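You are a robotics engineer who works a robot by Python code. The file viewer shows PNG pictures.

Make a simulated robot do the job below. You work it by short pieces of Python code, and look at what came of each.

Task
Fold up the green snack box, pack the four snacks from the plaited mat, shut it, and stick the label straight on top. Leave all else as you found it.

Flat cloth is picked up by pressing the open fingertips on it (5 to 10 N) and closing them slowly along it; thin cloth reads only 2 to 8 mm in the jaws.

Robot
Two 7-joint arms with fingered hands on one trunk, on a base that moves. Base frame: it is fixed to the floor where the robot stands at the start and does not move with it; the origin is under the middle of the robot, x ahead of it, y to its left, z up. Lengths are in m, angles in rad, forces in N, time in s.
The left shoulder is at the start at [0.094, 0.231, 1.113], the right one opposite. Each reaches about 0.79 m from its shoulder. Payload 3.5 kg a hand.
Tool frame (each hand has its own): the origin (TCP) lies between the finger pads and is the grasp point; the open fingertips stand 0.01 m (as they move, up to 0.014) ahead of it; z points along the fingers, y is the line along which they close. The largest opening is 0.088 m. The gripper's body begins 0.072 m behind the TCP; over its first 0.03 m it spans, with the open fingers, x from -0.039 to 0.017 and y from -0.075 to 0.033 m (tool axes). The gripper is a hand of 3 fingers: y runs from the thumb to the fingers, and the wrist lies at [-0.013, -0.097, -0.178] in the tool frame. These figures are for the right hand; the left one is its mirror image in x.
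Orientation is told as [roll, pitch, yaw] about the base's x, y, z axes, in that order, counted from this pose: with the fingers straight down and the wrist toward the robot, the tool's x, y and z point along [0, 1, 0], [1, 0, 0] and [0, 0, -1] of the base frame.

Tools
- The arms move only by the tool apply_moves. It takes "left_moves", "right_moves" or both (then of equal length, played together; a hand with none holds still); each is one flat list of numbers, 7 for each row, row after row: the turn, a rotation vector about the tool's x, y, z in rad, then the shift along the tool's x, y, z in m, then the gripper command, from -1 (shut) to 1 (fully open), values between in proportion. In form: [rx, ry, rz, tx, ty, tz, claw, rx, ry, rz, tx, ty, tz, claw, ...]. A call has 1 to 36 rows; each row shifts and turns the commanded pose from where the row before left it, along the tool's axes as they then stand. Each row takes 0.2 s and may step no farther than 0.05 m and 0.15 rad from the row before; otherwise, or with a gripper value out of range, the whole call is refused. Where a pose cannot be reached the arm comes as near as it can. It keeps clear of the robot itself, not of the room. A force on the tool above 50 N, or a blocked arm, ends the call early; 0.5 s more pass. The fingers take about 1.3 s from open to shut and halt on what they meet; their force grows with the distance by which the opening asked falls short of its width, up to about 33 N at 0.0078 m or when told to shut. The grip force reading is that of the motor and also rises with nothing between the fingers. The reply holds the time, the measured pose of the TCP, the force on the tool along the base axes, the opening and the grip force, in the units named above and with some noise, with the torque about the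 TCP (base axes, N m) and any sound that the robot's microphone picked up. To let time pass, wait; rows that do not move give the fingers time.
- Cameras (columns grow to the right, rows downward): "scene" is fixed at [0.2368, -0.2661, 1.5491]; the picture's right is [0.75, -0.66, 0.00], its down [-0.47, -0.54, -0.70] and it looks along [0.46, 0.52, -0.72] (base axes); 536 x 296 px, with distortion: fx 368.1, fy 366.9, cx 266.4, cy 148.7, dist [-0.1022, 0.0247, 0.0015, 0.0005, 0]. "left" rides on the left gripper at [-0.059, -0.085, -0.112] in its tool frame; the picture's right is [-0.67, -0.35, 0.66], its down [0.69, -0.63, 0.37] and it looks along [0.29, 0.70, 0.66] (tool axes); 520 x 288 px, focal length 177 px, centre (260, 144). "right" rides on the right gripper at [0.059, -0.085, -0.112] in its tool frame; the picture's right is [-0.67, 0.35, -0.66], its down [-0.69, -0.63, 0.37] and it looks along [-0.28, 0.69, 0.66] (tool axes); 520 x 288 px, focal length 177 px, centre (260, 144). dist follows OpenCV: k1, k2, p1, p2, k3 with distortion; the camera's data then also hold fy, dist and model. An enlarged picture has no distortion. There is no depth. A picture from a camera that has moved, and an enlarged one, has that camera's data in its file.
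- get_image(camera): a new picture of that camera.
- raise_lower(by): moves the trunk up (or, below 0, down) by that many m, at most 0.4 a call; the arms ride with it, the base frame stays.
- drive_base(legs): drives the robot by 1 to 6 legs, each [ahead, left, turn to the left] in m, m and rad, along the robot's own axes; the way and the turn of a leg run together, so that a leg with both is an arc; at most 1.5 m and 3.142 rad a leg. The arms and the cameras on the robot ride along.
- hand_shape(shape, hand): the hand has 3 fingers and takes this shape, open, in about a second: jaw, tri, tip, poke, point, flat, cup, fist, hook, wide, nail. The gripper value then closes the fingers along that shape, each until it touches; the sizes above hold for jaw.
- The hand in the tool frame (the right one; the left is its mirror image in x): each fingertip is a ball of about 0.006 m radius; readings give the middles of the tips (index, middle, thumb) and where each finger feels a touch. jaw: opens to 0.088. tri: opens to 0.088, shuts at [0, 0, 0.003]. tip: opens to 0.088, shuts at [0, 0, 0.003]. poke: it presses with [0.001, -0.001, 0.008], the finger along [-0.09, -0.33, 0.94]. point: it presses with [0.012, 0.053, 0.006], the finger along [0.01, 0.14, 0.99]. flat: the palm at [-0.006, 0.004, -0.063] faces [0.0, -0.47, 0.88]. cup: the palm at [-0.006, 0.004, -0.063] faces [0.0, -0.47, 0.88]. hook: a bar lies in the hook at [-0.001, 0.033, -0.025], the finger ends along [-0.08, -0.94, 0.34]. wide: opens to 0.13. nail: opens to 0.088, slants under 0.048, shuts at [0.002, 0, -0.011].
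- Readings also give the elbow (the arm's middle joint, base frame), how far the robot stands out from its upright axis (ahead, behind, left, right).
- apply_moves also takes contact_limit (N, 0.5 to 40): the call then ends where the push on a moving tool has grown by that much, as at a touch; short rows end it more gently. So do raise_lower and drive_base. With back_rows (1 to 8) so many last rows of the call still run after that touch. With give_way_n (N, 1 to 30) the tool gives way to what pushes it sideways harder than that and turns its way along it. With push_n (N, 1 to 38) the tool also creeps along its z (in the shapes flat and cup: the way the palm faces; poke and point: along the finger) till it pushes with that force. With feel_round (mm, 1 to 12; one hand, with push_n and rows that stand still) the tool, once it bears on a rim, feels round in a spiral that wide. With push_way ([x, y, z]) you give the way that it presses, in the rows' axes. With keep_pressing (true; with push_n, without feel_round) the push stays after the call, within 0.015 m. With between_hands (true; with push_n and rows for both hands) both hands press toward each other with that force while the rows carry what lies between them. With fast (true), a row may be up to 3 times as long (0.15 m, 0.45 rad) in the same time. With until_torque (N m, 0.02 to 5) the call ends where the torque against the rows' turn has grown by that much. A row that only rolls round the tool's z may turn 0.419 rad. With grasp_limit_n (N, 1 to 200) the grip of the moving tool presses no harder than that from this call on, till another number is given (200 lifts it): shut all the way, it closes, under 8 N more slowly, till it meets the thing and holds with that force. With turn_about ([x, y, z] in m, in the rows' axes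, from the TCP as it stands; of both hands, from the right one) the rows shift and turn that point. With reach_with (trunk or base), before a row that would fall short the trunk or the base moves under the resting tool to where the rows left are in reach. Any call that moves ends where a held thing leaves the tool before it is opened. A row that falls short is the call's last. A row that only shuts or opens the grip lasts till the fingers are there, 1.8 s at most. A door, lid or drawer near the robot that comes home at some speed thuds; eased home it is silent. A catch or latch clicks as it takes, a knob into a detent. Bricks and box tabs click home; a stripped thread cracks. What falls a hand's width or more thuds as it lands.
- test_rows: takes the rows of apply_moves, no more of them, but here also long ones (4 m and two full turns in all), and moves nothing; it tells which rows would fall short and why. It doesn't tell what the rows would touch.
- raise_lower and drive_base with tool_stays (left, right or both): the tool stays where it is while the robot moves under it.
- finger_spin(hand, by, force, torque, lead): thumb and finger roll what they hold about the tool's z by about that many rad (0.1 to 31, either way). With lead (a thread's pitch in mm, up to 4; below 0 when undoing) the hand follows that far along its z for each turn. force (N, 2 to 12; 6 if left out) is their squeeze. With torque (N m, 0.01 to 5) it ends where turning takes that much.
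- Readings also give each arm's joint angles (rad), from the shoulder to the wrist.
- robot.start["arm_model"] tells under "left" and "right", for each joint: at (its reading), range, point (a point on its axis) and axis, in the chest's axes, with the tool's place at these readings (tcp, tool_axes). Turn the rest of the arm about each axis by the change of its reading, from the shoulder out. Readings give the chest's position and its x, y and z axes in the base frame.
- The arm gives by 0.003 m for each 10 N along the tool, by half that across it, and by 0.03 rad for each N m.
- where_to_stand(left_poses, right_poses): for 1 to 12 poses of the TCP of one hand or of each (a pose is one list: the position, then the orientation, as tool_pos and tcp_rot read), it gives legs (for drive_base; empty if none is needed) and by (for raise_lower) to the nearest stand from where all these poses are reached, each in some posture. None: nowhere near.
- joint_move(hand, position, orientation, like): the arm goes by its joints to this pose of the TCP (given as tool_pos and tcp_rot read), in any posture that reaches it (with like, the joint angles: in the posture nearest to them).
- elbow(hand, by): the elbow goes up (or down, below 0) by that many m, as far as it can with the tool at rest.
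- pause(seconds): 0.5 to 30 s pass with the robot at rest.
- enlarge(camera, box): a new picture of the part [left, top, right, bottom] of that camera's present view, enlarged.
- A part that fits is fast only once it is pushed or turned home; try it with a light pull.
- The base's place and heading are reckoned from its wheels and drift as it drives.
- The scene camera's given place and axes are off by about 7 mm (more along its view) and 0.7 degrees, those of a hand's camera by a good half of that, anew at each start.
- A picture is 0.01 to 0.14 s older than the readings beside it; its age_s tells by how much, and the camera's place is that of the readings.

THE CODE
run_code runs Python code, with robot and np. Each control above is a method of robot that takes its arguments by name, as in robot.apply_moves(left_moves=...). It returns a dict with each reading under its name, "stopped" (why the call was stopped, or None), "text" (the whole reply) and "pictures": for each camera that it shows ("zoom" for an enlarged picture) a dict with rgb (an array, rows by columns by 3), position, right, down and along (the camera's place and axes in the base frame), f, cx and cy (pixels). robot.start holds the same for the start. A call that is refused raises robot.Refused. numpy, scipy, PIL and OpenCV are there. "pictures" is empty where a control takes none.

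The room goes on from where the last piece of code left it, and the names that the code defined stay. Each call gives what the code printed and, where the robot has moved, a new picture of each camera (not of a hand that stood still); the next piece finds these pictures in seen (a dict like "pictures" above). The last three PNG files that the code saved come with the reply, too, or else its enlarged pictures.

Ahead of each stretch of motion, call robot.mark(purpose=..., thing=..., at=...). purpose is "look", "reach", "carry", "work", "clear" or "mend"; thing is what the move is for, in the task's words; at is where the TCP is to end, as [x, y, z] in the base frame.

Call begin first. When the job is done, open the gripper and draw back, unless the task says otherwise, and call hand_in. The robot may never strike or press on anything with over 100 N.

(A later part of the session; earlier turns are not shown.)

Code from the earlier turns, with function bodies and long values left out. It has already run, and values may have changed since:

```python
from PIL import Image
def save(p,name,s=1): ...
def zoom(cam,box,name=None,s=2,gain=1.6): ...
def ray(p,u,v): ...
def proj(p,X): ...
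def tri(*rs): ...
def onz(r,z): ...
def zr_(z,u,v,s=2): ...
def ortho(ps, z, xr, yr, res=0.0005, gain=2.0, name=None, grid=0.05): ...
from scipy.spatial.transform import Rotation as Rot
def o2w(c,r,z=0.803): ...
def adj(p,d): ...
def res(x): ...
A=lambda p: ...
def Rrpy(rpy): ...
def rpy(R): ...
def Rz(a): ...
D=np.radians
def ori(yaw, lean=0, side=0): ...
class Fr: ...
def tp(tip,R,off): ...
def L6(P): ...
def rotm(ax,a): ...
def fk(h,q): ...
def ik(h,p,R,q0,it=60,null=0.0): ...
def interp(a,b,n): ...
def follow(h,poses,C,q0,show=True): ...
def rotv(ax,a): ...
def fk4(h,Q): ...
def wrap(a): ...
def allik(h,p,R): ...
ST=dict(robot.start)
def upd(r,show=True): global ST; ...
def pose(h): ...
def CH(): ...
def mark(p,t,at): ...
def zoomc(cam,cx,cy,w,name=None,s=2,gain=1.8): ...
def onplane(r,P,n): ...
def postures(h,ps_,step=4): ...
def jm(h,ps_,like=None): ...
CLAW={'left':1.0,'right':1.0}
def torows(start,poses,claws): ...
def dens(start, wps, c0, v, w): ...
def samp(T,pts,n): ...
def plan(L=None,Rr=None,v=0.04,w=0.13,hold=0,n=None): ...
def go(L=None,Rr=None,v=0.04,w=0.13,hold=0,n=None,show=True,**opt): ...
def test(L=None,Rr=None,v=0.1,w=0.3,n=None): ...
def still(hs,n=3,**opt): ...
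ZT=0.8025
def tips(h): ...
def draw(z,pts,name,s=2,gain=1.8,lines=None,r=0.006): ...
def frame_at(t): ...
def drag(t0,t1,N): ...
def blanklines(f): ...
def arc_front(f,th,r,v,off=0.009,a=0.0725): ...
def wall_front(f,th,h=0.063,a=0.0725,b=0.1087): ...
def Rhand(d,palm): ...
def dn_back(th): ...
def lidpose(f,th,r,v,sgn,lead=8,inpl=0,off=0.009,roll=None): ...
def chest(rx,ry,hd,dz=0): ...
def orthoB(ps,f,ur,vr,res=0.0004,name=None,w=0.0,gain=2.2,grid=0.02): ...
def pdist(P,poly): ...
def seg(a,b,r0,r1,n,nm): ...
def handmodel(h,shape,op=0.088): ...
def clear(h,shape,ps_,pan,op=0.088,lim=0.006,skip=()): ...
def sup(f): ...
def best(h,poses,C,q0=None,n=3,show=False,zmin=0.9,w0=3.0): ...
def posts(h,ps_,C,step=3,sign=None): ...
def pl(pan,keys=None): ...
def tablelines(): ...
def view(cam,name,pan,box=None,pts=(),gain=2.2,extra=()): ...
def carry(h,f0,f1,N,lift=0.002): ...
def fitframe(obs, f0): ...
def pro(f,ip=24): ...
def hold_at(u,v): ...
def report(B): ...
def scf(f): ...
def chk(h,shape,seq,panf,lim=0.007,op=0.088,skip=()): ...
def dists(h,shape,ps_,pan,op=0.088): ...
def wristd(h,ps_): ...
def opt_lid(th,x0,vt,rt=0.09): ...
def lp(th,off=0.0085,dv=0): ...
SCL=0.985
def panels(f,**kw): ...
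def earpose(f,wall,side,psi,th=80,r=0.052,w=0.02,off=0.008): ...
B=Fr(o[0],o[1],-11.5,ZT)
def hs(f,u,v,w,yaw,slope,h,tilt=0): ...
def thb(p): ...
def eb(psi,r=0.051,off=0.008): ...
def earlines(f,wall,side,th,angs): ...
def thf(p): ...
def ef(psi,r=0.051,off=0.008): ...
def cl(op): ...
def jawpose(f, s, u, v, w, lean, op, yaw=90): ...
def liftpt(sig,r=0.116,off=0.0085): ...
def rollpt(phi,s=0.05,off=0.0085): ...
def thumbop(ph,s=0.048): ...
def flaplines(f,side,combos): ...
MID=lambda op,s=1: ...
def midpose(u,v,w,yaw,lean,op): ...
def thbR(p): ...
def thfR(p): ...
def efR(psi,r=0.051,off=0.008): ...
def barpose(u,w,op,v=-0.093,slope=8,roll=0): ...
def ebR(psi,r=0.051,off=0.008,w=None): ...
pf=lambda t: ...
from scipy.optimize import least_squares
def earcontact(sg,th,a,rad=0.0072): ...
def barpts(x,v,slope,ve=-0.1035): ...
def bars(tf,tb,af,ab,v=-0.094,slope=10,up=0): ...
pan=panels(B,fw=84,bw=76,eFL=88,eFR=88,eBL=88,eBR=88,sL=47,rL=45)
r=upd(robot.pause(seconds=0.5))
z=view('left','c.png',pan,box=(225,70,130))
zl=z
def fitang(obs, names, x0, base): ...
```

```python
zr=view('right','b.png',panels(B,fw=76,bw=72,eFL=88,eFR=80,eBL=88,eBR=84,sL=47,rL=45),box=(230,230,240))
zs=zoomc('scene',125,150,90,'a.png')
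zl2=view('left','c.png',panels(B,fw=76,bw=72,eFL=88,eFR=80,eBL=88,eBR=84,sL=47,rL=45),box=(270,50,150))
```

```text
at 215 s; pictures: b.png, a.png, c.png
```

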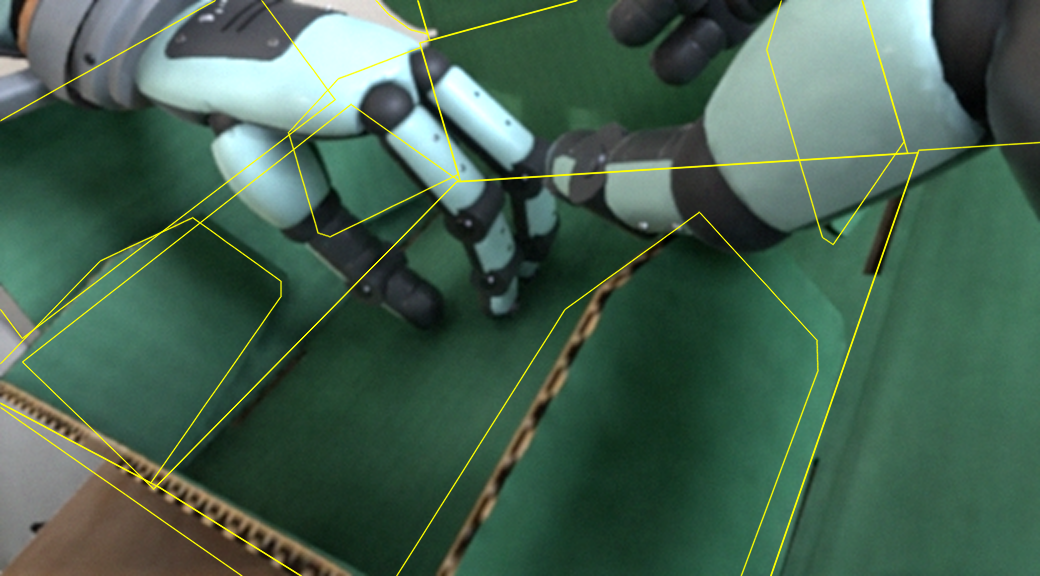

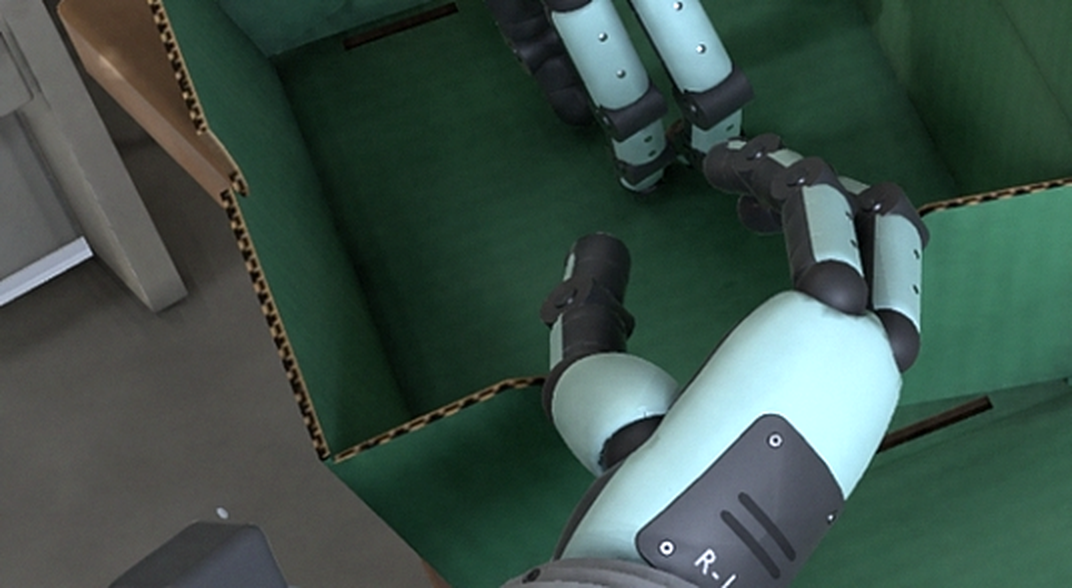

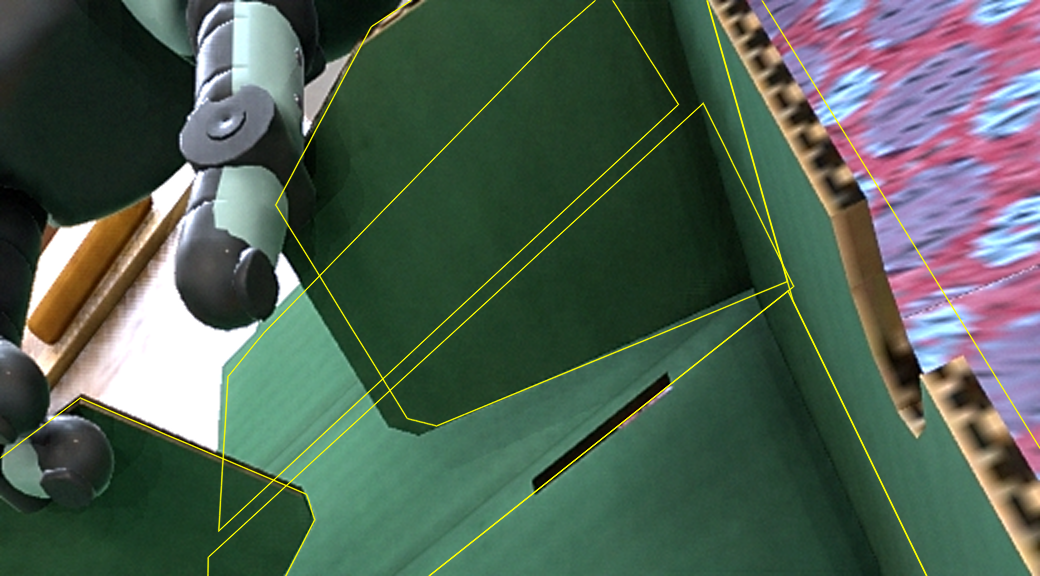

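```python
p,R=pose('right'); tc=p+R@np.array([-0.0063,-0.0297,-0.0224]); print('touch',B.inv(tc))
for fw in(74,76,78,80,82):
    pan=panels(B,fw=fw,bw=72,eFL=88,eFR=78,eBL=88,eBR=84,sL=47,rL=45); print(fw,round(pdist(tc[None],pan['earFR'])[0]*1000,1),np.round(B.inv(pan['earFR'][3:5]),4).tolist(),clear('right','jaw',(p,R),pan,0.0245))
def earc3(sg,th,e,a,rad=0.0072):
    a0,h0,a1,h1=0.041*SCL,0.062*SCL,0.066*SCL,0.048*SCL
    h=np.interp(a,[0,a0,a1],[0.064*SCL,h0,h1]); n=np.array([h0-h1,a1-a0]); n/=np.linalg.norm(n)
    a_c,h_c=a+rad*n[0],h+rad*n[1]; t=D(90-th); an=a_c*np.sin(D(e))
    return np.array([sg*(0.0704-an*np.cos(t)+h_c*np.sin(t)), -0.1054-a_c*np.cos(D(e)), -0.0015+an*np.sin(t)+h_c*np.cos(t)])
def bars2(tf,tb,af,ab,v=-0.101,slope=10,up=0,ef=79,eb=84):
    T=np.array([earc3(-1,tf,ef,af),earc3(1,tb,eb,ab)])+[0,0,up]
    f=lambda x:np.r_[barpts(x,v,slope,T[0,1])[0]-T[0,[0,2]],barpts(x,v,slope,T[1,1])[1]-T[1,[0,2]]]*1000
    s=least_squares(f,[0,0.07,0.04,0],x_scale=[.01,.01,.01,10])
    return s.x,barpose(s.x[0],s.x[1],s.x[2],v,slope,s.x[3])
BP=[]
for tf,tb,af,ab,up in[(78,72,0.045,0.045,0.005),(78,72,0.045,0.045,0.001),(82,78,0.046,0.046,0),(86,84,0.047,0.047,0),(89.5,89.5,0.048,0.048,0)]:
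    x,p=bars2(tf,tb,af,ab,up=up); BP.append(p)
    pan=panels(B,fw=tf,bw=tb,eFL=88,eFR=79,eBL=88,eBR=84,sL=47,rL=45)
    print(tf,tb,np.round(x,4),clear('right','jaw',p,pan,x[2]))
```

```text
touch [-0.0274 -0.1188  0.063 ]
74 0.9 [[-0.0223, -0.1189, 0.0615], [-0.0493, -0.1138, 0.0681]] mid-earBR:-2 thumb-earFR:-0 midtip-earBR:-0 thumbtip-earFR:1
76 1.8 [[-0.0202, -0.1189, 0.0598], [-0.0469, -0.1138, 0.0673]] mid-earBR:-2 midtip-earBR:-0 thumb-earFR:0 thumbtip-earFR:1
78 2.7 [[-0.0181, -0.1189, 0.058], [-0.0445, -0.1138, 0.0665]] mid-earBR:-2 midtip-earBR:-0 thumb-earFR:1 thumbtip-earFR:2
80 3.5 [[-0.016, -0.1189, 0.0561], [-0.0421, -0.1138, 0.0655]] mid-earBR:-2 midtip-earBR:-0 thumb-earFR:1 thumbtip-earFR:2
82 4.3 [[-0.014, -0.1189, 0.0542], [-0.0398, -0.1138, 0.0645]] mid-earBR:-2 midtip-earBR:-0 thumb-earFR:2 thumbtip-earFR:3
78 72 [-0.0006  0.0803  0.0673 -9.0606] thumbtip-earFR:3 midtip-earBR:4 mid-earBR:4 thumb-earFR:5
78 72 [-0.0006  0.0763  0.0673 -9.0606] thumbtip-earFR:-0 mid-earBR:0 midtip-earBR:0 thumb-earFR:2
82 78 [ -0.0012   0.0721   0.0477 -10.6471] mid-earBR:-1 midtip-earBR:-1 thumbtip-earFR:-1 thumb-earFR:0
86 84 [ -0.0017   0.0683   0.0285 -12.4138] mid-earBR:-1 midtip-earBR:-1 thumb-earFR:-1 thumbtip-earFR:0
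89.5 89.5 [ -0.0021   0.0642   0.0114 -14.0791] thumb-earFR:-1 mid-earBR:-1 midtip-earBR:-1 thumbtip-earFR:-0
at 215 s; pictures: none, as the robot has not moved
```

```python
BP=[];BX=[]
for tf,tb,af,ab,up in[(75,72,0.046,0.045,0.004),(75,72,0.046,0.045,0.001),(80,78,0.0465,0.046,0),(85,84,0.047,0.047,0),(89.5,89.5,0.048,0.048,0)]:
    x,p=bars2(tf,tb,af,ab,up=up); BP.append(p); BX.append(x); print(np.round(x,4))
CLAW['right']=cl(0.0245)
mark('mend','right ears of the green snack box',BP[-1][0])
p,R=pose('right')
r=go(None,[(p+[0,0,0.008],R,cl(0.03)),BP[0]],v=0.02,hold=1,grasp_limit_n=3,show=False)
print(r['stopped'],r['right_opening'],r['right_contact_force'])
if not r['stopped']:
    N=22; Xs=np.array(BX[1:]); s=np.linspace(0,3,N); X=np.stack([np.interp(s,range(4),Xs[:,i]) for i in range(4)],1)
    ops=[np.interp(s[min(N-1,(i//2)*2+2)],range(4),Xs[:,2]) for i in range(N)]
    P=[barpose(x[0],x[1],x[2],-0.101,10,x[3])[:2] for x in X]
    Cl=[cl(o) for o in ops]; Cl[0]=BP[0][2]
    r=upd(robot.apply_moves(right_moves=torows(pose('right'),P,Cl),contact_limit=12)); CLAW['right']=Cl[-1]
    print(np.round(B.inv(tips('right')),4),B.inv(pose('right')[0]))
    z=view('left','c.png',panels(B,fw=89,bw=89,eFL=88,eFR=80,eBL=88,eBR=84,sL=47,rL=45),box=(240,70,200))
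```

```text
[-0.002   0.08    0.0709 -7.8915]
[-0.002   0.077   0.0709 -7.8915]
[-0.0022  0.0727  0.0503 -9.4338]
[ -0.0023   0.0687   0.0301 -11.3302]
[ -0.0021   0.0642   0.0114 -14.0791]
None 0.0727 [-0.4, 0.1, 0.8]
t=221.6 stopped=None
 left p=[0.4467 0.5652 0.8136] rpy=[  0.1  -0.3 -81.9] F=[0.5, -0.8, 14.5] M=[-0.09, 0.06, -0.01] op=0.0211 g=0.1 q=[ 0.35  0.41 -0.44  1.78  1.43 -1.61 -0.29]
 right p=[0.4211 0.45   0.8672] rpy=[ 80.  -13.7  -8.7] F=[-2.1, 0.2, 7.0] M=[-0.08, 0.04, -0.05] op=0.0199 g=3.0 q=[-0.13  0.2  -0.39  1.77  1.98 -0.49 -0.35]
  left_still pressing with: 15
  left_touch: [[-0.0074, 0.0183, 0.0101], None, [-0.0029, -0.0215, 0.0097]]
  right_touch: [None, [-0.0153, 0.0297, -0.0095], [-0.0042, -0.0254, -0.0125]]
  right joints allow a turn about the tool's z of: [0.0, -3.665]
[[ 0.0108 -0.0955  0.0726]
 [ 0.0128 -0.0975  0.0587]
 [-0.0169 -0.0981  0.0639]] [-0.0026 -0.1     0.0647]
at 222 s; pictures: scene, right, c.png
```

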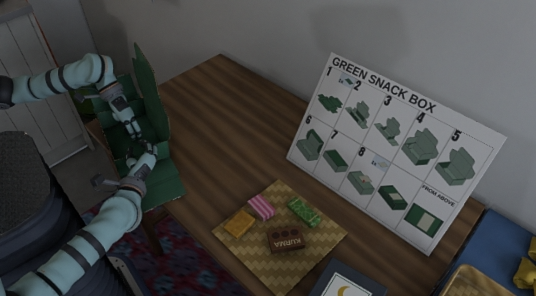

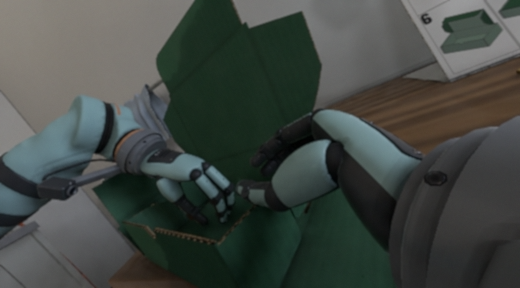

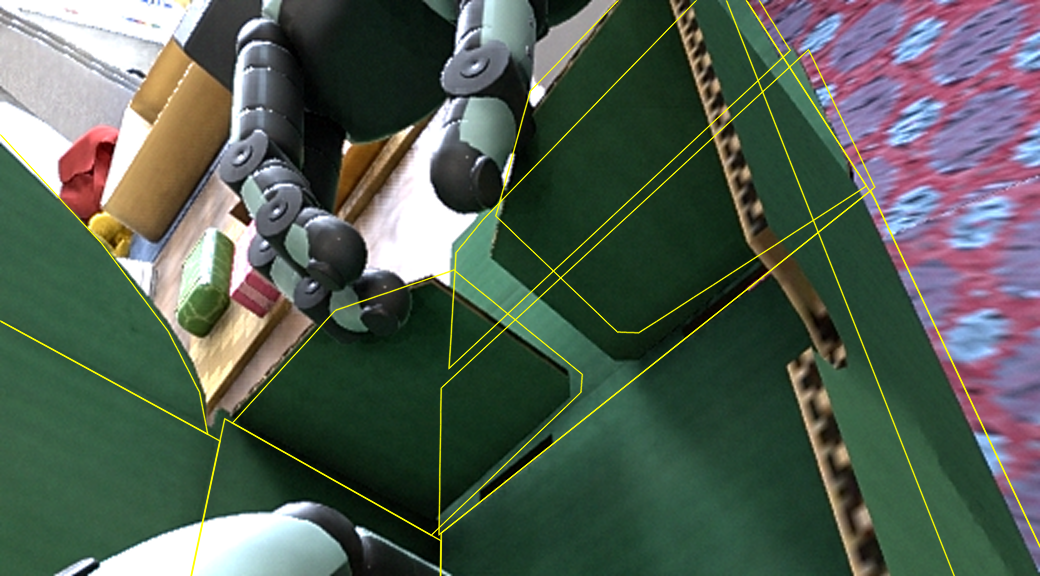

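```python
R=pose('right')[1]
r=still(['right'],2,push_n=10,push_way=list(R.T@[0,0,-1.]),keep_pressing=True)
def desc(p,s=1):
    op=(p[2]+1)*0.044 if len(p)>2 else 0.088
    zt=B.R.T@p[1][:,2]; m=B.inv(p[0]+p[1]@[0.002*s,op/2+0.006,0.003]); t=B.inv(p[0]+p[1]@[0,-op/2-0.006,0.002])
    return 'fing %s thumb %s lean %.0f op %.3f'%(np.round(m,4),np.round(t,4),np.degrees(np.arctan2(-s*zt[1],-zt[2])),op)
for nme in('SA','SA2','SB','SCs'):
    print(nme)
    for e in globals()[nme]:
        if isinstance(e,tuple) and isinstance(e[0],np.ndarray) and e[0].shape==(3,): print('  ',desc(e))
        else:
            q=[a for a in e if isinstance(a,tuple)]; print('  ',[a for a in e if not isinstance(a,tuple)],desc(q[0]) if q else '')
panL=panels(B,fw=90,bw=88,eFL=88,eFR=80,eBL=88,eBR=84,sL=47,rL=45)
z=view('right','b.png',panL,box=(170,190,200))
z=zoomc('scene',115,115,100,'a.png')
z=view('left','c.png',panL)
```

```text
t=222.5 stopped=None
 left p=[0.4487 0.5668 0.8129] rpy=[  0.3   0.2 -81.8] F=[1.0, 1.9, 14.3] M=[0.15, 0.08, -0.01] op=0.0237 g=0.1 q=[ 0.35  0.42 -0.44  1.78  1.43 -1.61 -0.29]
 right p=[0.422  0.451  0.8661] rpy=[ 79.9 -13.8  -8.7] F=[-1.2, -1.1, 5.6] M=[-0.1, -0.07, -0.02] op=0.0127 g=3.1 q=[-0.13  0.2  -0.39  1.76  1.98 -0.5  -0.36]
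  left_mean force: [0.26, 1.44, 13.97]
  left_still pressing with: 15
  left_touch: [[-0.0085, 0.0155, 0.0086], [0.0044, 0.0155, 0.0085], [-0.003, -0.0197, 0.0099]]
  right_mean force: [-0.79, -0.09, 5.76]
  right_still pressing with: 10
  right_touch: [None, [-0.0143, 0.0284, -0.01], [-0.0029, -0.025, -0.0156]]
  right joints allow a turn about the tool's z of: [0.0, -3.665]
SA
Traceback (most recent call last):
  File "code103", line 12, in <module>
    q=[a for a in e if isinstance(a,tuple)]; print('  ',[a for a in e if not isinstance(a,tuple)],desc(q[0]) if q else '')
                                                                                                  ~~~~^^^^^^
  File "code103", line 5, in desc
    zt=B.R.T@p[1][:,2]; m=B.inv(p[0]+p[1]@[0.002*s,op/2+0.006,0.003]); t=B.inv(p[0]+p[1]@[0,-op/2-0.006,0.002])
             ~~~~^^^^^
TypeError: 'int' object is not subscriptable
at 223 s; pictures: scene, right
```

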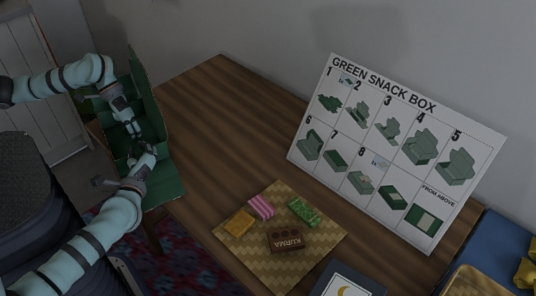

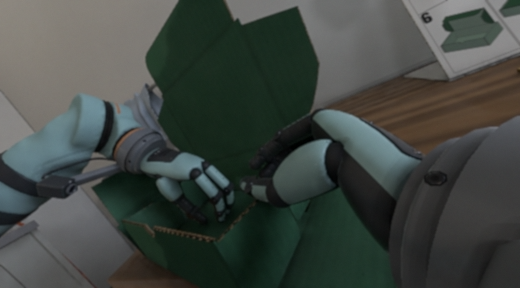

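```python
for nme in('SA','SA2','SB','SCs'):
    print(nme)
    for e in globals()[nme]:
        print('  ',[ (desc(a) if isinstance(a,tuple) and isinstance(a[0],np.ndarray) else (a if not isinstance(a,np.ndarray) else np.round(a,3).tolist())) for a in e])
panL=panels(B,fw=90,bw=89,eFL=88,eFR=80,eBL=88,eBR=84,sL=47,rL=45)
z=view('right','b.png',panL,box=(170,190,200))
z=zoomc('scene',115,115,100,'a.png')
z=view('left','c.png',panL)
```

```text
SA
   [(0, 0), 'fing [-0.012  0.275  0.02 ] thumb [-0.014   0.3522 -0.0435] lean 40 op 0.088']
   [(0, 0), 'fing [-0.012  0.262 -0.03 ] thumb [-0.014  0.327 -0.106] lean 50 op 0.088']
   [(0, 0), 'fing [-0.012  0.224 -0.03 ] thumb [-0.014  0.289 -0.106] lean 50 op 0.088']
SA2
   [(15, 0), 'fing [-0.012   0.2245  0.0131] thumb [-0.014   0.2947 -0.0582] lean 46 op 0.088']
   [(30, 0), 'fing [-0.012   0.2153  0.0452] thumb [-0.014   0.2926 -0.0183] lean 40 op 0.088']
   [(45, 0), 'fing [-0.012   0.1982  0.0727] thumb [-0.014   0.2835  0.0206] lean 32 op 0.088']
   [(60, 0), 'fing [-0.012   0.1741  0.0945] thumb [-0.014   0.2659  0.0547] lean 24 op 0.088']
   [(75, 0), 'fing [-0.012   0.1466  0.1083] thumb [-0.014   0.243   0.0817] lean 16 op 0.088']
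   [(90, 0), 'fing [-0.012   0.1168  0.1145] thumb [-0.014   0.2155  0.0981] lean 10 op 0.088']
SB
   [(90, 20), 'fing [-0.012   0.0954  0.1159] thumb [-0.014   0.1946  0.103 ] lean 8 op 0.088']
   [(90, 40), 'fing [-0.012   0.0789  0.1098] thumb [-0.014   0.1756  0.1023] lean 5 op 0.085']
   [(90, 60), 'fing [-0.012   0.0654  0.0984] thumb [-0.014   0.1524  0.0963] lean 2 op 0.075']
   [(90, 80), 'fing [-0.012   0.0567  0.0831] thumb [-0.014   0.1307  0.0841] lean -0 op 0.062']
   [(90, 95), 'fing [-0.012   0.0539  0.0701] thumb [-0.014   0.1209  0.0711] lean -0 op 0.055']
SCs
   [(90, 112), 'fing [-0.012   0.0568  0.0559] thumb [-0.014   0.1165  0.0569] lean -0 op 0.048']
   [(90, 130), 'fing [-0.012   0.0623  0.0417] thumb [-0.014   0.1165  0.0427] lean -0 op 0.042']
   [(90, 145), 'fing [-0.012   0.07    0.0316] thumb [-0.014   0.1165  0.0326] lean -0 op 0.034']
   [(90, 160), 'fing [-0.012   0.0801  0.0238] thumb [-0.014   0.1165  0.0248] lean -0 op 0.024']
   [(90, 172), 'fing [-0.012   0.0894  0.0197] thumb [-0.014   0.1165  0.0207] lean -0 op 0.015']
at 223 s; pictures: b.png, a.png, c.png
```

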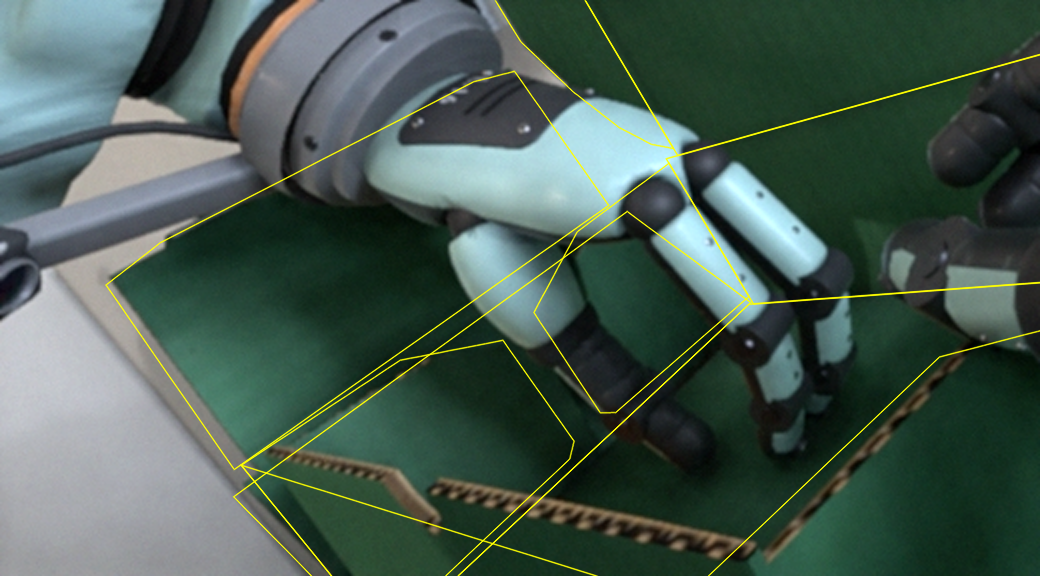

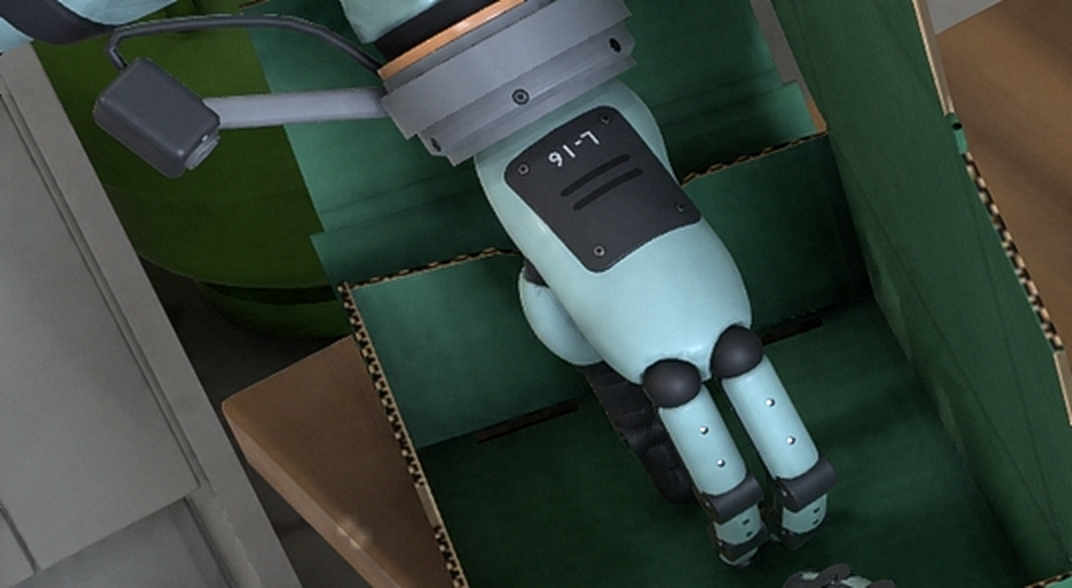

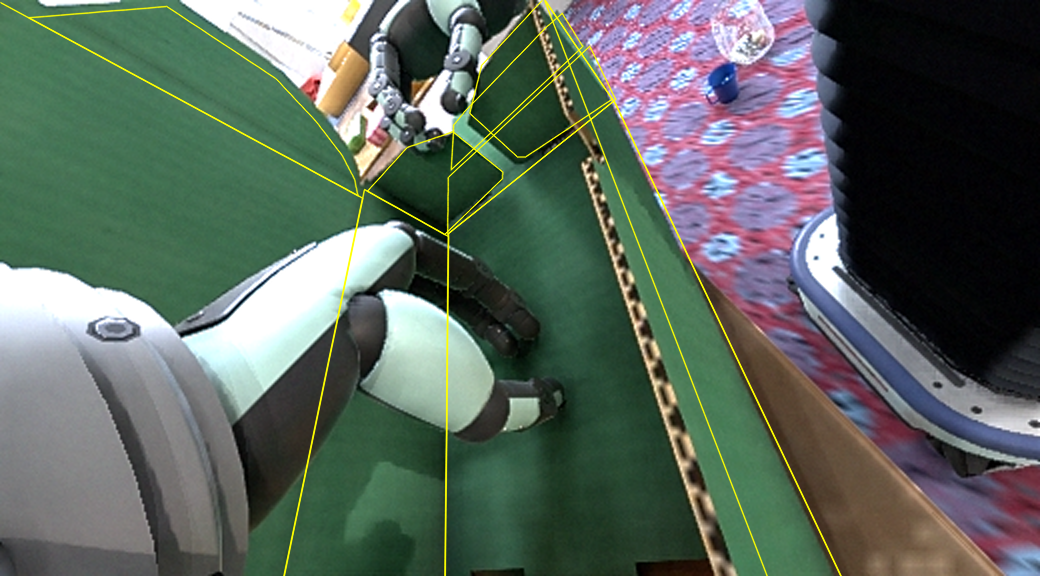

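```python
zl=robot.get_image(camera='left')['pictures']['left']; zrr=robot.get_image(camera='right')['pictures']['right']
```

```text
at 223 s; pictures: none, as the robot has not moved
```

```python
a=orthoB([zl],B,(-0.085,0.085),(-0.125,0.125),res=0.0003,w=0.0615,grid=0.01)
b=orthoB([zl],B,(-0.085,0.085),(-0.125,0.125),res=0.0003,w=0.0,grid=0.01)
Image.fromarray(a).save('a.png'); Image.fromarray(b).save('b.png')
zs=A(zoomc('scene',130,135,130))
c=orthoB([zs],scf(B),(-0.1,0.1),(-0.125,0.125),res=0.0003,w=0.0615,grid=0.01,name='c.png')
```

```text
at 223 s; pictures: a.png, b.png, c.png
```

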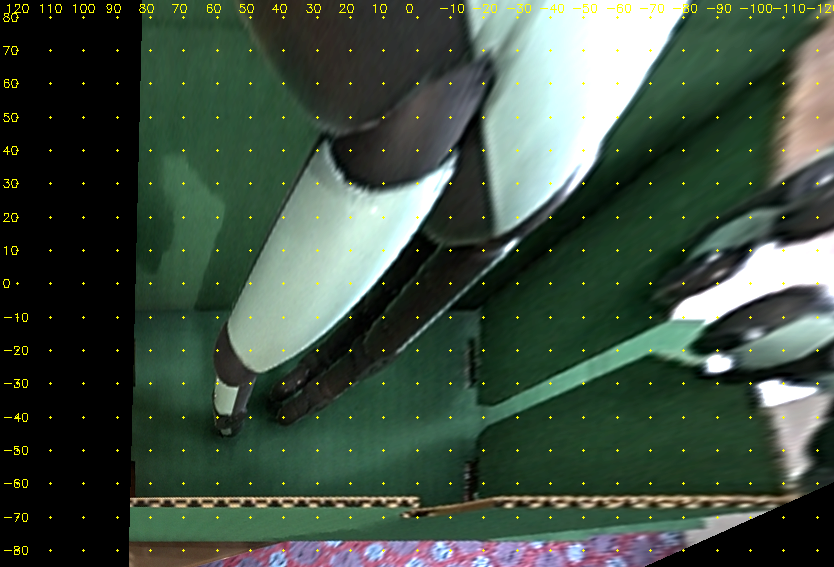

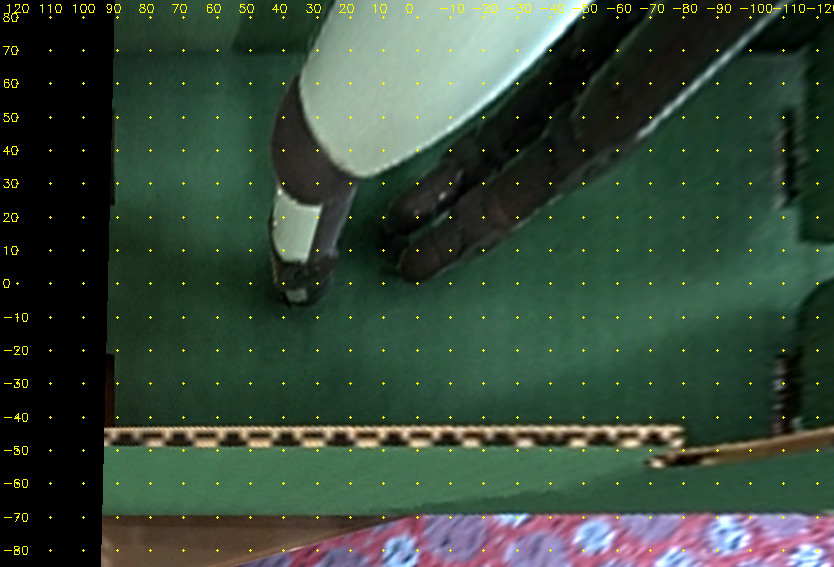

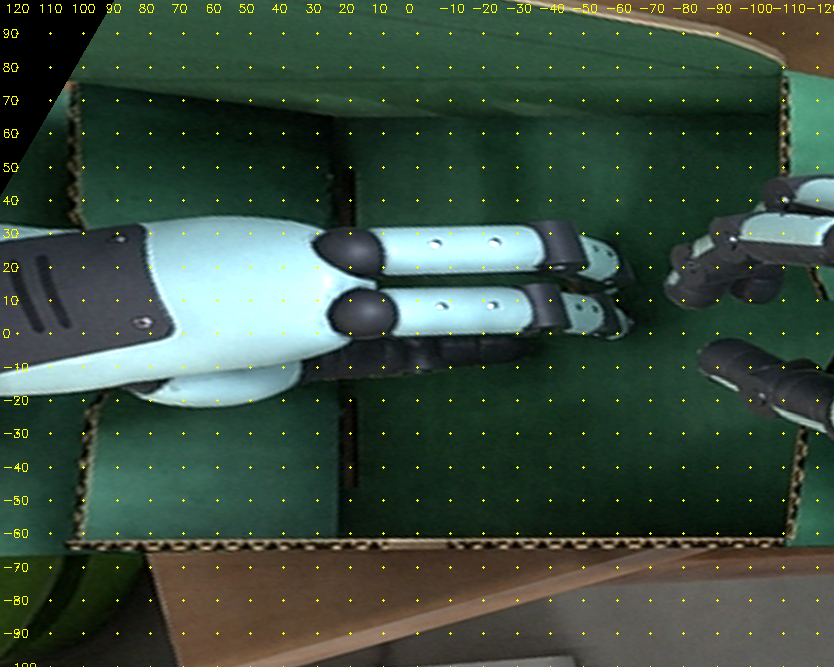

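```python
p,R=pose('right'); c=p+R@[-0.0086,0.0017,-0.013]
ax=B.R@[0,1,0]; dR=Rot.from_rotvec(ax*D(4.0)).as_matrix()
print('finger side drops by',(dR@(B.R@[0.028,0,0]))[2])
P=[]
for k in(1,2,3):
    d=Rot.from_rotvec(ax*D(4.0)*k/3).as_matrix(); P.append((c+d@(p-c)+B.R@[-0.003*k/3,0,0],d@R))
P+=[P[-1]]*2
mark('work','right ears of the green snack box',P[-1][0])
r=upd(robot.apply_moves(right_moves=torows((p,R),P,[CLAW['right']]*5),push_n=7,push_way=list(R.T@[0,0,-1.]),keep_pressing=True))
zl=robot.get_image(camera='left')['pictures']['left']
a=orthoB([zl],B,(-0.085,0.085),(-0.125,0.125),res=0.0003,w=0.0615,grid=0.01,name='a.png')
zs=A(zoomc('scene',130,135,130))
c=orthoB([zs],scf(B),(-0.1,0.1),(-0.125,0.125),res=0.0003,w=0.0615,grid=0.01,name='c.png')
b=orthoB([zs],scf(B),(-0.1,0.1),(-0.125,0.125),res=0.0003,w=0.0,grid=0.01,name='b.png')
```

```text
finger side drops by -0.001953181264835509
t=224.0 stopped=None
 left p=[0.4484 0.5663 0.8132] rpy=[  0.2   0.  -81.8] F=[-0.4, 2.5, 16.0] M=[0.05, 0.1, -0.05] op=0.0212 g=0.2 q=[ 0.35  0.42 -0.44  1.78  1.43 -1.61 -0.29]
 right p=[0.4178 0.451  0.866 ] rpy=[80.  -9.9 -8.7] F=[-0.7, 0.8, 7.2] M=[-0.1, 0.0, 0.0] op=0.0104 g=1.2 q=[-0.12  0.26 -0.44  1.79  1.91 -0.41 -0.24]
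  left_mean force: [0.62, 2.95, 15.95]
  left_still pressing with: 15
  left_touch: [[-0.0076, 0.0162, 0.0099], None, [-0.0028, -0.02, 0.0104]]
  right_mean force: [-0.42, -0.38, 6.63]
  right_still pressing with: 7
  right_touch: [None, [-0.014, 0.0284, -0.0112], [-0.0041, -0.022, -0.0149]]
  right joints allow a turn about the tool's z of: [0.0, -3.84]
at 224 s; pictures: scene, right, a.png, c.png, b.png
```

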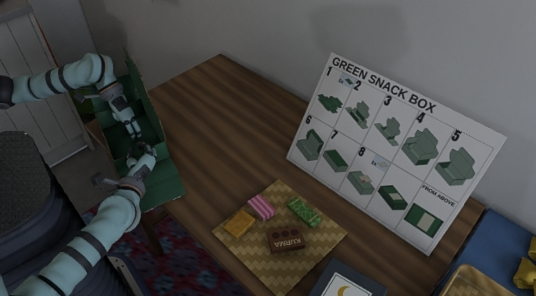

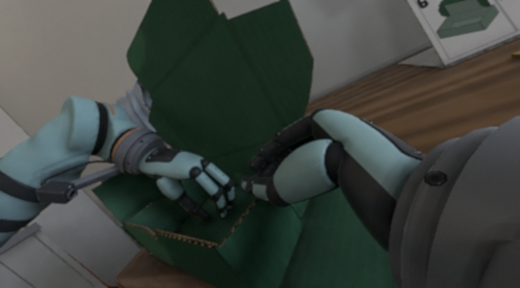

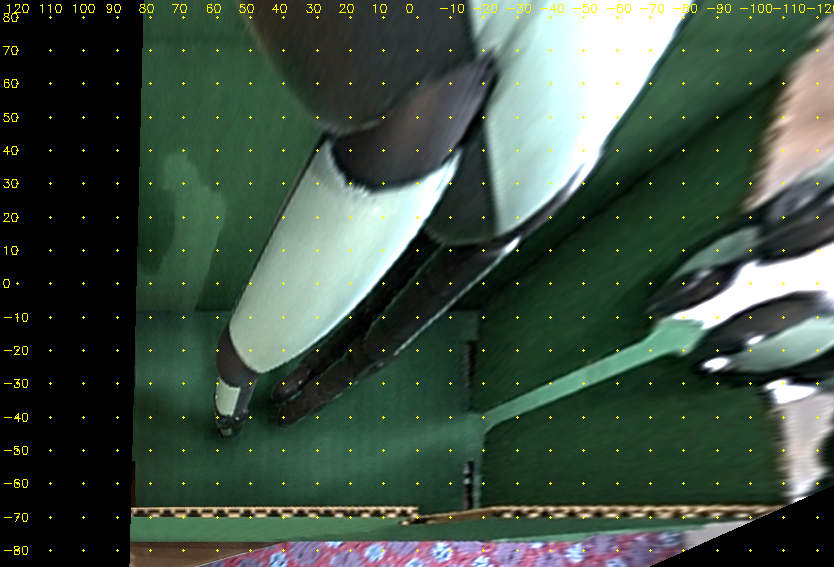

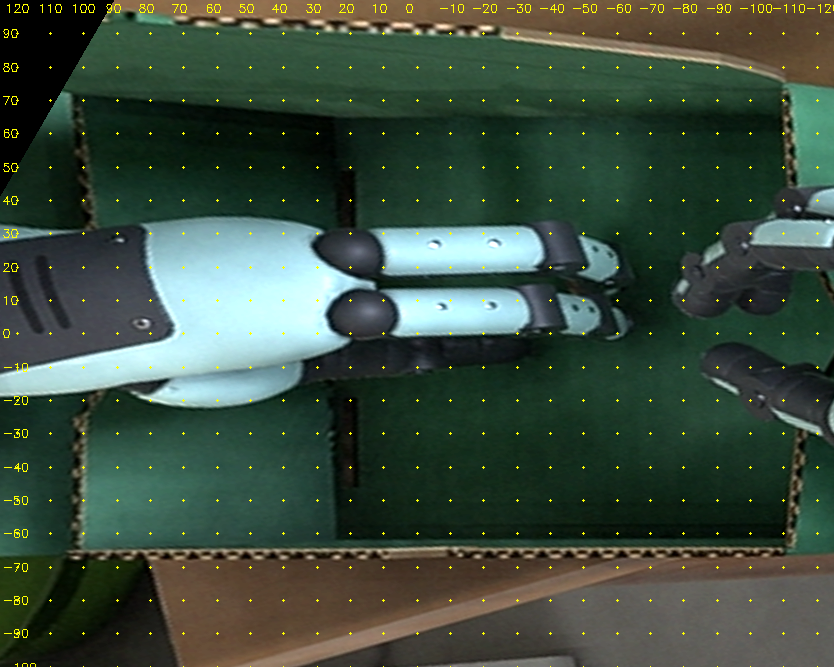

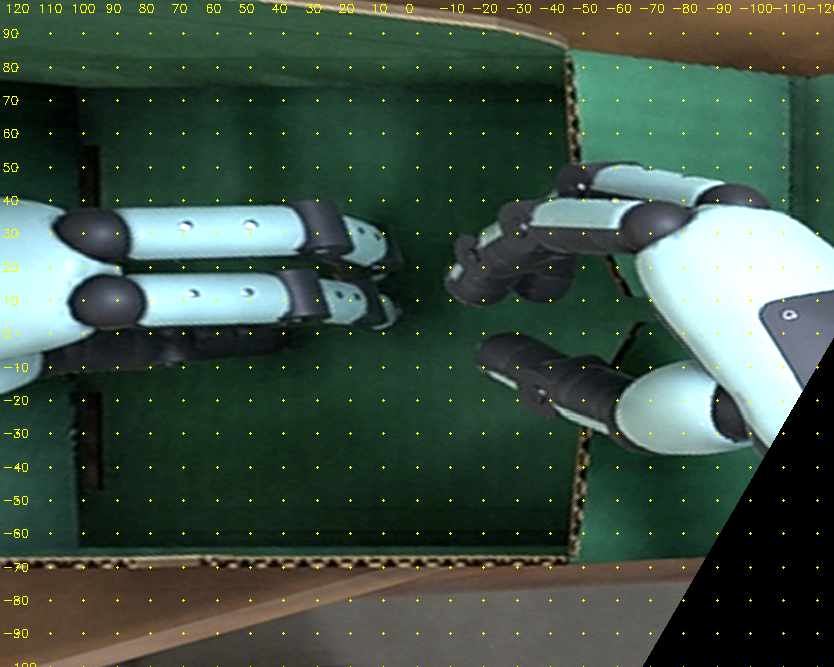

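```python
B_old=B; o=B.p(0.001,-0.006,0); B=Fr(o[0],o[1],B.yaw,ZT); print(B.o,B.yaw)
u0=-0.012; OP=0.026
def jp(v,w,lean,op=OP,s=1,u=None): return jawpose(B,s,u0 if u is None else u,v,w,lean,op)
WA=[jp(0.02,0.07,0),jp(0.07,0.14,8),jp(0.15,0.145,20),jp(0.176,0.118,30),jp(0.17,0.092,30)]
WB=[jp(0.142,0.097,25),jp(0.114,0.10,18),jp(0.092,0.095,8),jp(0.082,0.086,2),jp(0.080,0.072,0)]
WC=[jp(0.080,0.05,-2),jp(0.080,0.025,-4)]
base=dict(fw=90,bw=92,eFL=90,eFR=82,eBL=90,eBR=86)
pan=panels(B,**base,sL=44,rL=45); seq=[pose('left')]+WA
for a,b in zip(seq,seq[1:]):
    for q in interp(a[:2],b[:2],4): print(np.round(B.inv(q[0]),3),clear('left','jaw',q,pan,OP,lim=0.012))
for q,(s_,r_) in zip(WB+WC,[(55,50),(71,55),(88,57),(90,70),(90,97),(90,142),(90,160)]):
    print(s_,r_,clear('left','jaw',q,panels(B,**base,sL=s_,rL=r_),OP,lim=0.008))
r=test(WA+WB+WC)
best('left',[pose('left')]+[q[:2] for q in WA+WB+WC],CH(),q0=np.array(ST['left_joint angles']) if 'left_joint angles' in ST else None,show=True);
```

```text
[0.4434 0.5414 0.8025] -11.5
[-0.004  0.029  0.026] 
[-0.007  0.032  0.042] 
[-0.011  0.036  0.057] 
[-0.014  0.039  0.073] 
[-0.014  0.052  0.09 ] 
[-0.014  0.064  0.107] 
[-0.014  0.077  0.123] 
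[-0.014  0.089  0.14 ] 
[-0.014  0.109  0.141] 
[-0.014  0.129  0.141] 
[-0.014  0.149  0.141] thumbtip-innerL:10
[-0.014  0.169  0.141] 
[-0.014  0.175  0.134] 
[-0.014  0.181  0.126] midtip-innerL:7 idxtip-innerL:7
[-0.014  0.188  0.119] idxtip-innerL:5 midtip-innerL:5
[-0.014  0.194  0.111] midtip-innerL:9 idxtip-innerL:9
[-0.014  0.192  0.105] idxtip-innerL:7 midtip-innerL:7 mid-innerL:10 idx-innerL:10
[-0.014  0.191  0.098] idxtip-innerL:5 midtip-innerL:5 mid-innerL:6 idx-innerL:6
[-0.014  0.189  0.092] mid-innerL:4 midtip-innerL:4 idx-innerL:4 idxtip-innerL:4
[-0.014  0.188  0.085] mid-innerL:2 midtip-innerL:2 idx-innerL:2 idxtip-innerL:2
55 50 midtip-innerL:-3 idxtip-innerL:-3 mid-innerL:-1 idx-innerL:-1
71 55 idxtip-innerL:-0 midtip-innerL:-0 idx-innerL:5 mid-innerL:5
88 57 idxtip-innerL:4 midtip-innerL:4
90 70 idxtip-innerL:-0 midtip-innerL:-0
90 97 idxtip-innerL:-1 midtip-innerL:-1 thumbtip-outerL:5 thumbtip-innerL:8
90 142 idxtip-innerL:-0 midtip-innerL:-0 thumbtip-outerL:2 thumbtip-earFL:5 thumb-outerL:7
90 160 midtip-innerL:-1 idxtip-innerL:-1 thumbtip-outerL:2 thumb-outerL:4 thumbtip-earFL:5 thumb-earFL:7
every row is in reach
left fingertips at the last pose, as now bent (base frame): [[0.441, 0.627, 0.821], [0.454, 0.622, 0.821], [0.452, 0.657, 0.824]]
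cost 1.2
left [ 0.37  0.42 -0.45  1.76  1.44 -1.59 -0.3 ] [0.21 0.83 0.95] 0.75
left [ 0.51  0.54 -0.45  1.82  1.84 -1.87 -0.35] [0.25 0.85 0.98] 0.7
left [ 0.51  0.65 -0.25  1.84  2.17 -1.98 -0.33] [0.25 0.88 1.  ] 0.67
left [ 0.43  0.6   0.05  1.61  2.49 -2.29 -0.42] [0.23 0.88 0.99] 0.37
left [ 0.42  0.62  0.05  1.36  2.63 -2.29 -0.63] [0.23 0.89 0.99] 0.24
left [ 0.41  0.65 -0.05  1.32  2.58 -2.16 -0.8 ] [0.23 0.89 0.99] 0.28
left [ 0.39  0.61 -0.05  1.47  2.44 -2.11 -0.7 ] [0.22 0.88 0.98] 0.42
left [ 0.39  0.54 -0.05  1.62  2.29 -2.13 -0.55] [0.22 0.87 0.97] 0.57
left [ 0.41  0.43 -0.05  1.74  2.14 -2.29 -0.35] [0.23 0.84 0.96] 0.58
left [ 0.42  0.34 -0.05  1.78  2.06 -2.42 -0.23] [0.23 0.81 0.95] 0.44
left [ 0.4   0.31 -0.05  1.78  1.99 -2.44 -0.25] [0.22 0.8  0.95] 0.42
left [ 0.38  0.26 -0.05  1.75  1.89 -2.43 -0.32] [0.22 0.79 0.94] 0.43
left [ 0.36  0.22 -0.05  1.71  1.77 -2.39 -0.42] [0.21 0.78 0.93] 0.47
at 224 s; pictures: scene
```

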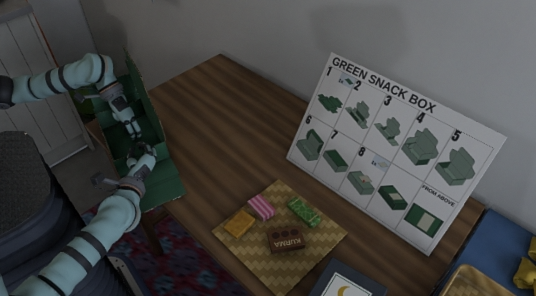

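```python
WA=[jp(0.02,0.07,0),jp(0.07,0.14,8),jp(0.162,0.145,20),jp(0.182,0.118,28),jp(0.174,0.092,28)]
mark('reach','left side wall of the green snack box',WA[-1][0])
r=go(WA,None,v=0.035,show=False)
print(r['stopped'],r['left_contact_force'],r['right_contact_force'])
if not r['stopped']:
    mark('work','left side wall of the green snack box',WC[-1][0])
    r=go(WB,None,v=0.012,contact_limit=12) if False else go(WB,None,v=0.012)
    print(np.round(B.inv(tips('left')),4))
    z=zoomc('scene',120,120,110,'a.png')
    z=view('right','b.png',panels(B,**base,sL=90,rL=97),box=(200,190,170))
```

```text
None [-0.3, -0.1, 0.1] [-1.3, 0.7, 6.7]
t=229.5 stopped=stopped in row 8 (right hand): the held thing left the tool; the commanded pose is now the measured one
 left p=[0.4538 0.6631 0.8964] rpy=[  -0.2  -13.1 -101.4] F=[0.4, 0.5, -0.1] M=[0.0, 0.0, -0.01] op=0.0264 g=0.0 q=[ 0.41  0.7  -0.24  1.72  2.2  -1.87 -0.61]
 right p=[0.4207 0.4517 0.8611] rpy=[79.8 -9.7 -8.8] F=[2.7, 1.9, 5.2] M=[-0.22, 0.09, 0.02] op=0.013 g=0.0 q=[-0.12  0.25 -0.44  1.78  1.92 -0.42 -0.26]
  right_still pressing with: 7
  right_touch: [None, [-0.0147, 0.0296, -0.0621], [-0.005, -0.0295, -0.0311]]
  left joints allow a turn about the tool's z of: [3.491, -2.618]
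  stopped in row 8 (right hand): the held thing left the tool; the commanded pose is now the measured one
[[-0.0191  0.1028  0.0954]
 [-0.0053  0.1028  0.096 ]
 [-0.0143  0.1408  0.086 ]]
at 229 s; pictures: scene, right, left, a.png, b.png
```

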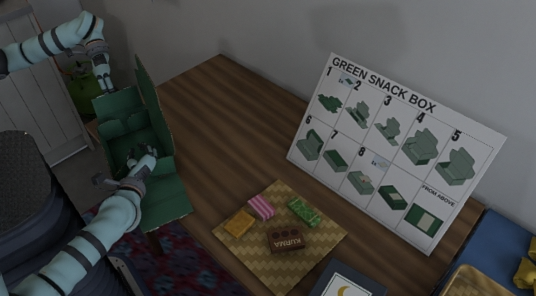

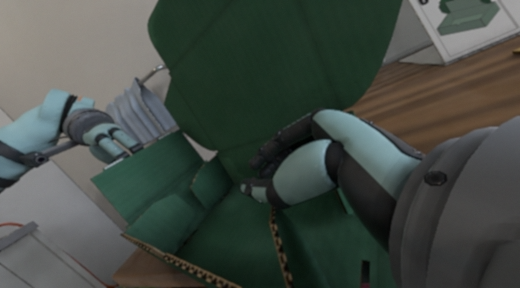

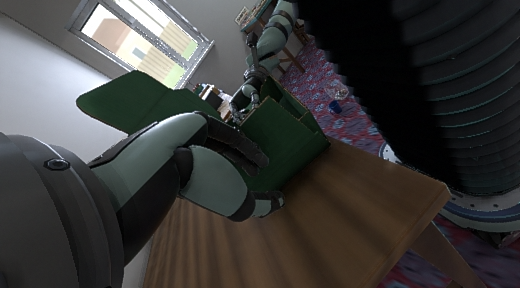

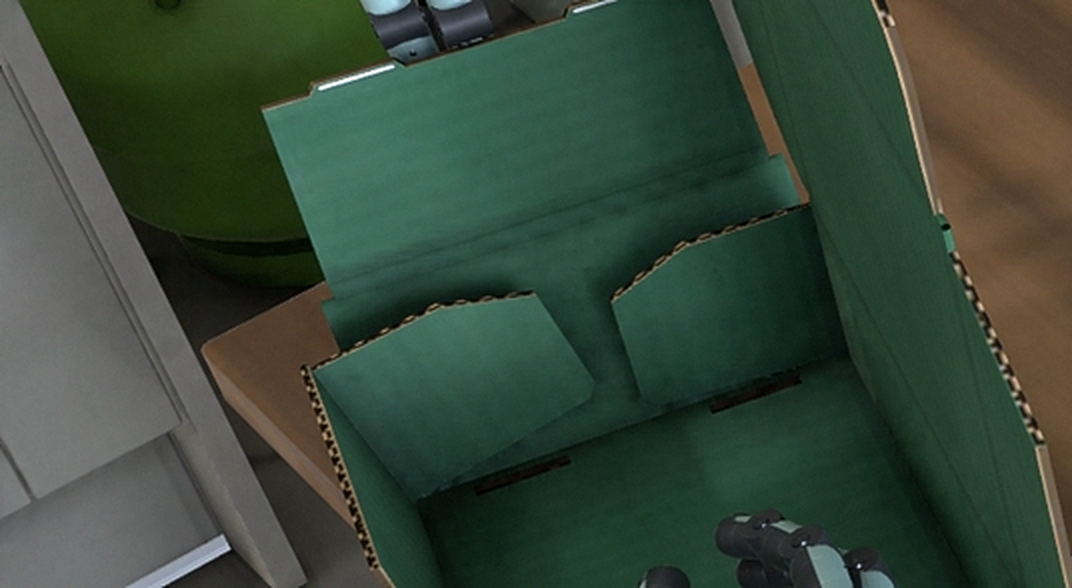

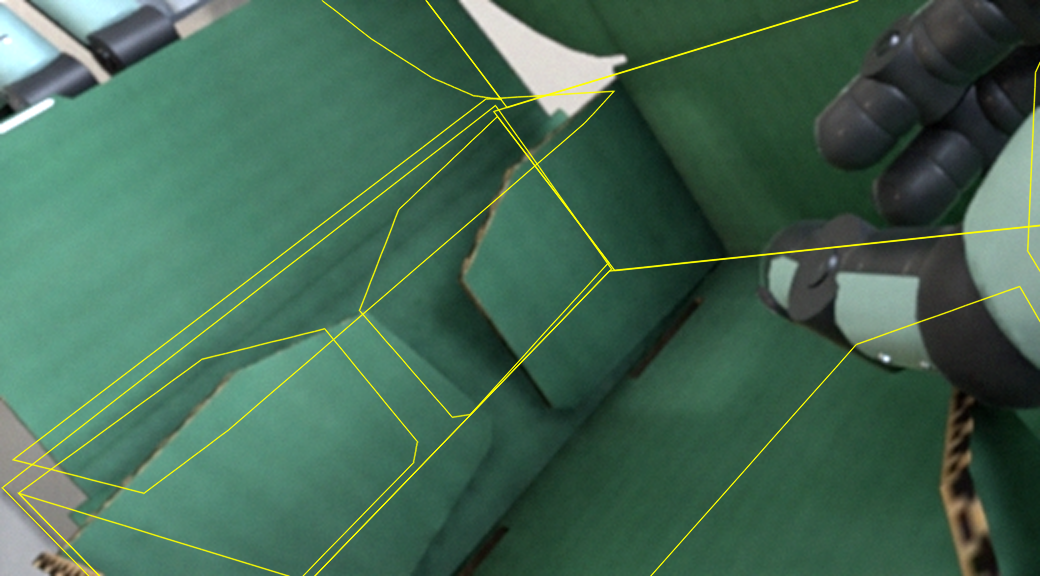

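```python
zs=A(zoomc('scene',140,160,170,'a.png'))
c=orthoB([zs],scf(B),(-0.12,0.12),(-0.30,0.125),res=0.0004,w=0.0,grid=0.01,name='b.png')
z=view('right','c.png',panels(B,**base,sL=50,rL=45))
print(r['text'])
```

```text
time: 229.5
left_tool_pos: [0.4538, 0.6631, 0.8964]
left_tcp_rot: [-0.003, -0.229, -1.769]
left_contact_force: [0.4, 0.5, -0.1]
left_moment: [0.0, 0.0, -0.01]
left_opening: 0.0264
left_gripper_force: 0.0
left_shape: jaw
left_fingertips: [[-0.0051, 0.0184, 0.0028], [0.0087, 0.0186, 0.0022], [-0.0002, -0.0207, 0.0033]]
left_joint angles: [0.408, 0.696, -0.244, 1.721, 2.204, -1.869, -0.611]
left_elbow: [0.2304, 0.9008, 0.9957]
right_tool_pos: [0.4207, 0.4517, 0.8611]
right_tcp_rot: [1.392, -0.17, -0.154]
right_contact_force: [2.7, 1.9, 5.2]
right_still pressing with: 7
right_moment: [-0.22, 0.09, 0.02]
right_opening: 0.013
right_gripper_force: 0.0
right_shape: jaw
right_fingertips: [[0.0057, 0.0113, 0.0027], [-0.0088, 0.0118, 0.0027], [0.0016, -0.0115, 0.0018]]
right_touch: [-, [-0.0147, 0.0296, -0.0621], [-0.005, -0.0295, -0.0311]]
right_joint angles: [-0.122, 0.25, -0.436, 1.778, 1.92, -0.424, -0.255]
right_elbow: [0.0306, 0.1888, 0.9136]
left joints allow a turn about the tool's z of: [3.491, -2.618]
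trunk travel left (down, up): [-0.286, 0.168]
robot x, y, heading: [0.0455, 0.4925, -0.045]
stands out: [0.488, 0.245, 0.495, 0.367]
chest position: [0.0432, 0.4922, 1.2109]
chest axes: [[0.9959, -0.0466, -0.0774], [0.0467, 0.9989, -0.0014], [0.0774, -0.0022, 0.997]]
stopped in row 8 (right hand): the held thing left the tool; the commanded pose is now the measured one
at 229 s; pictures: a.png, b.png, c.png
```

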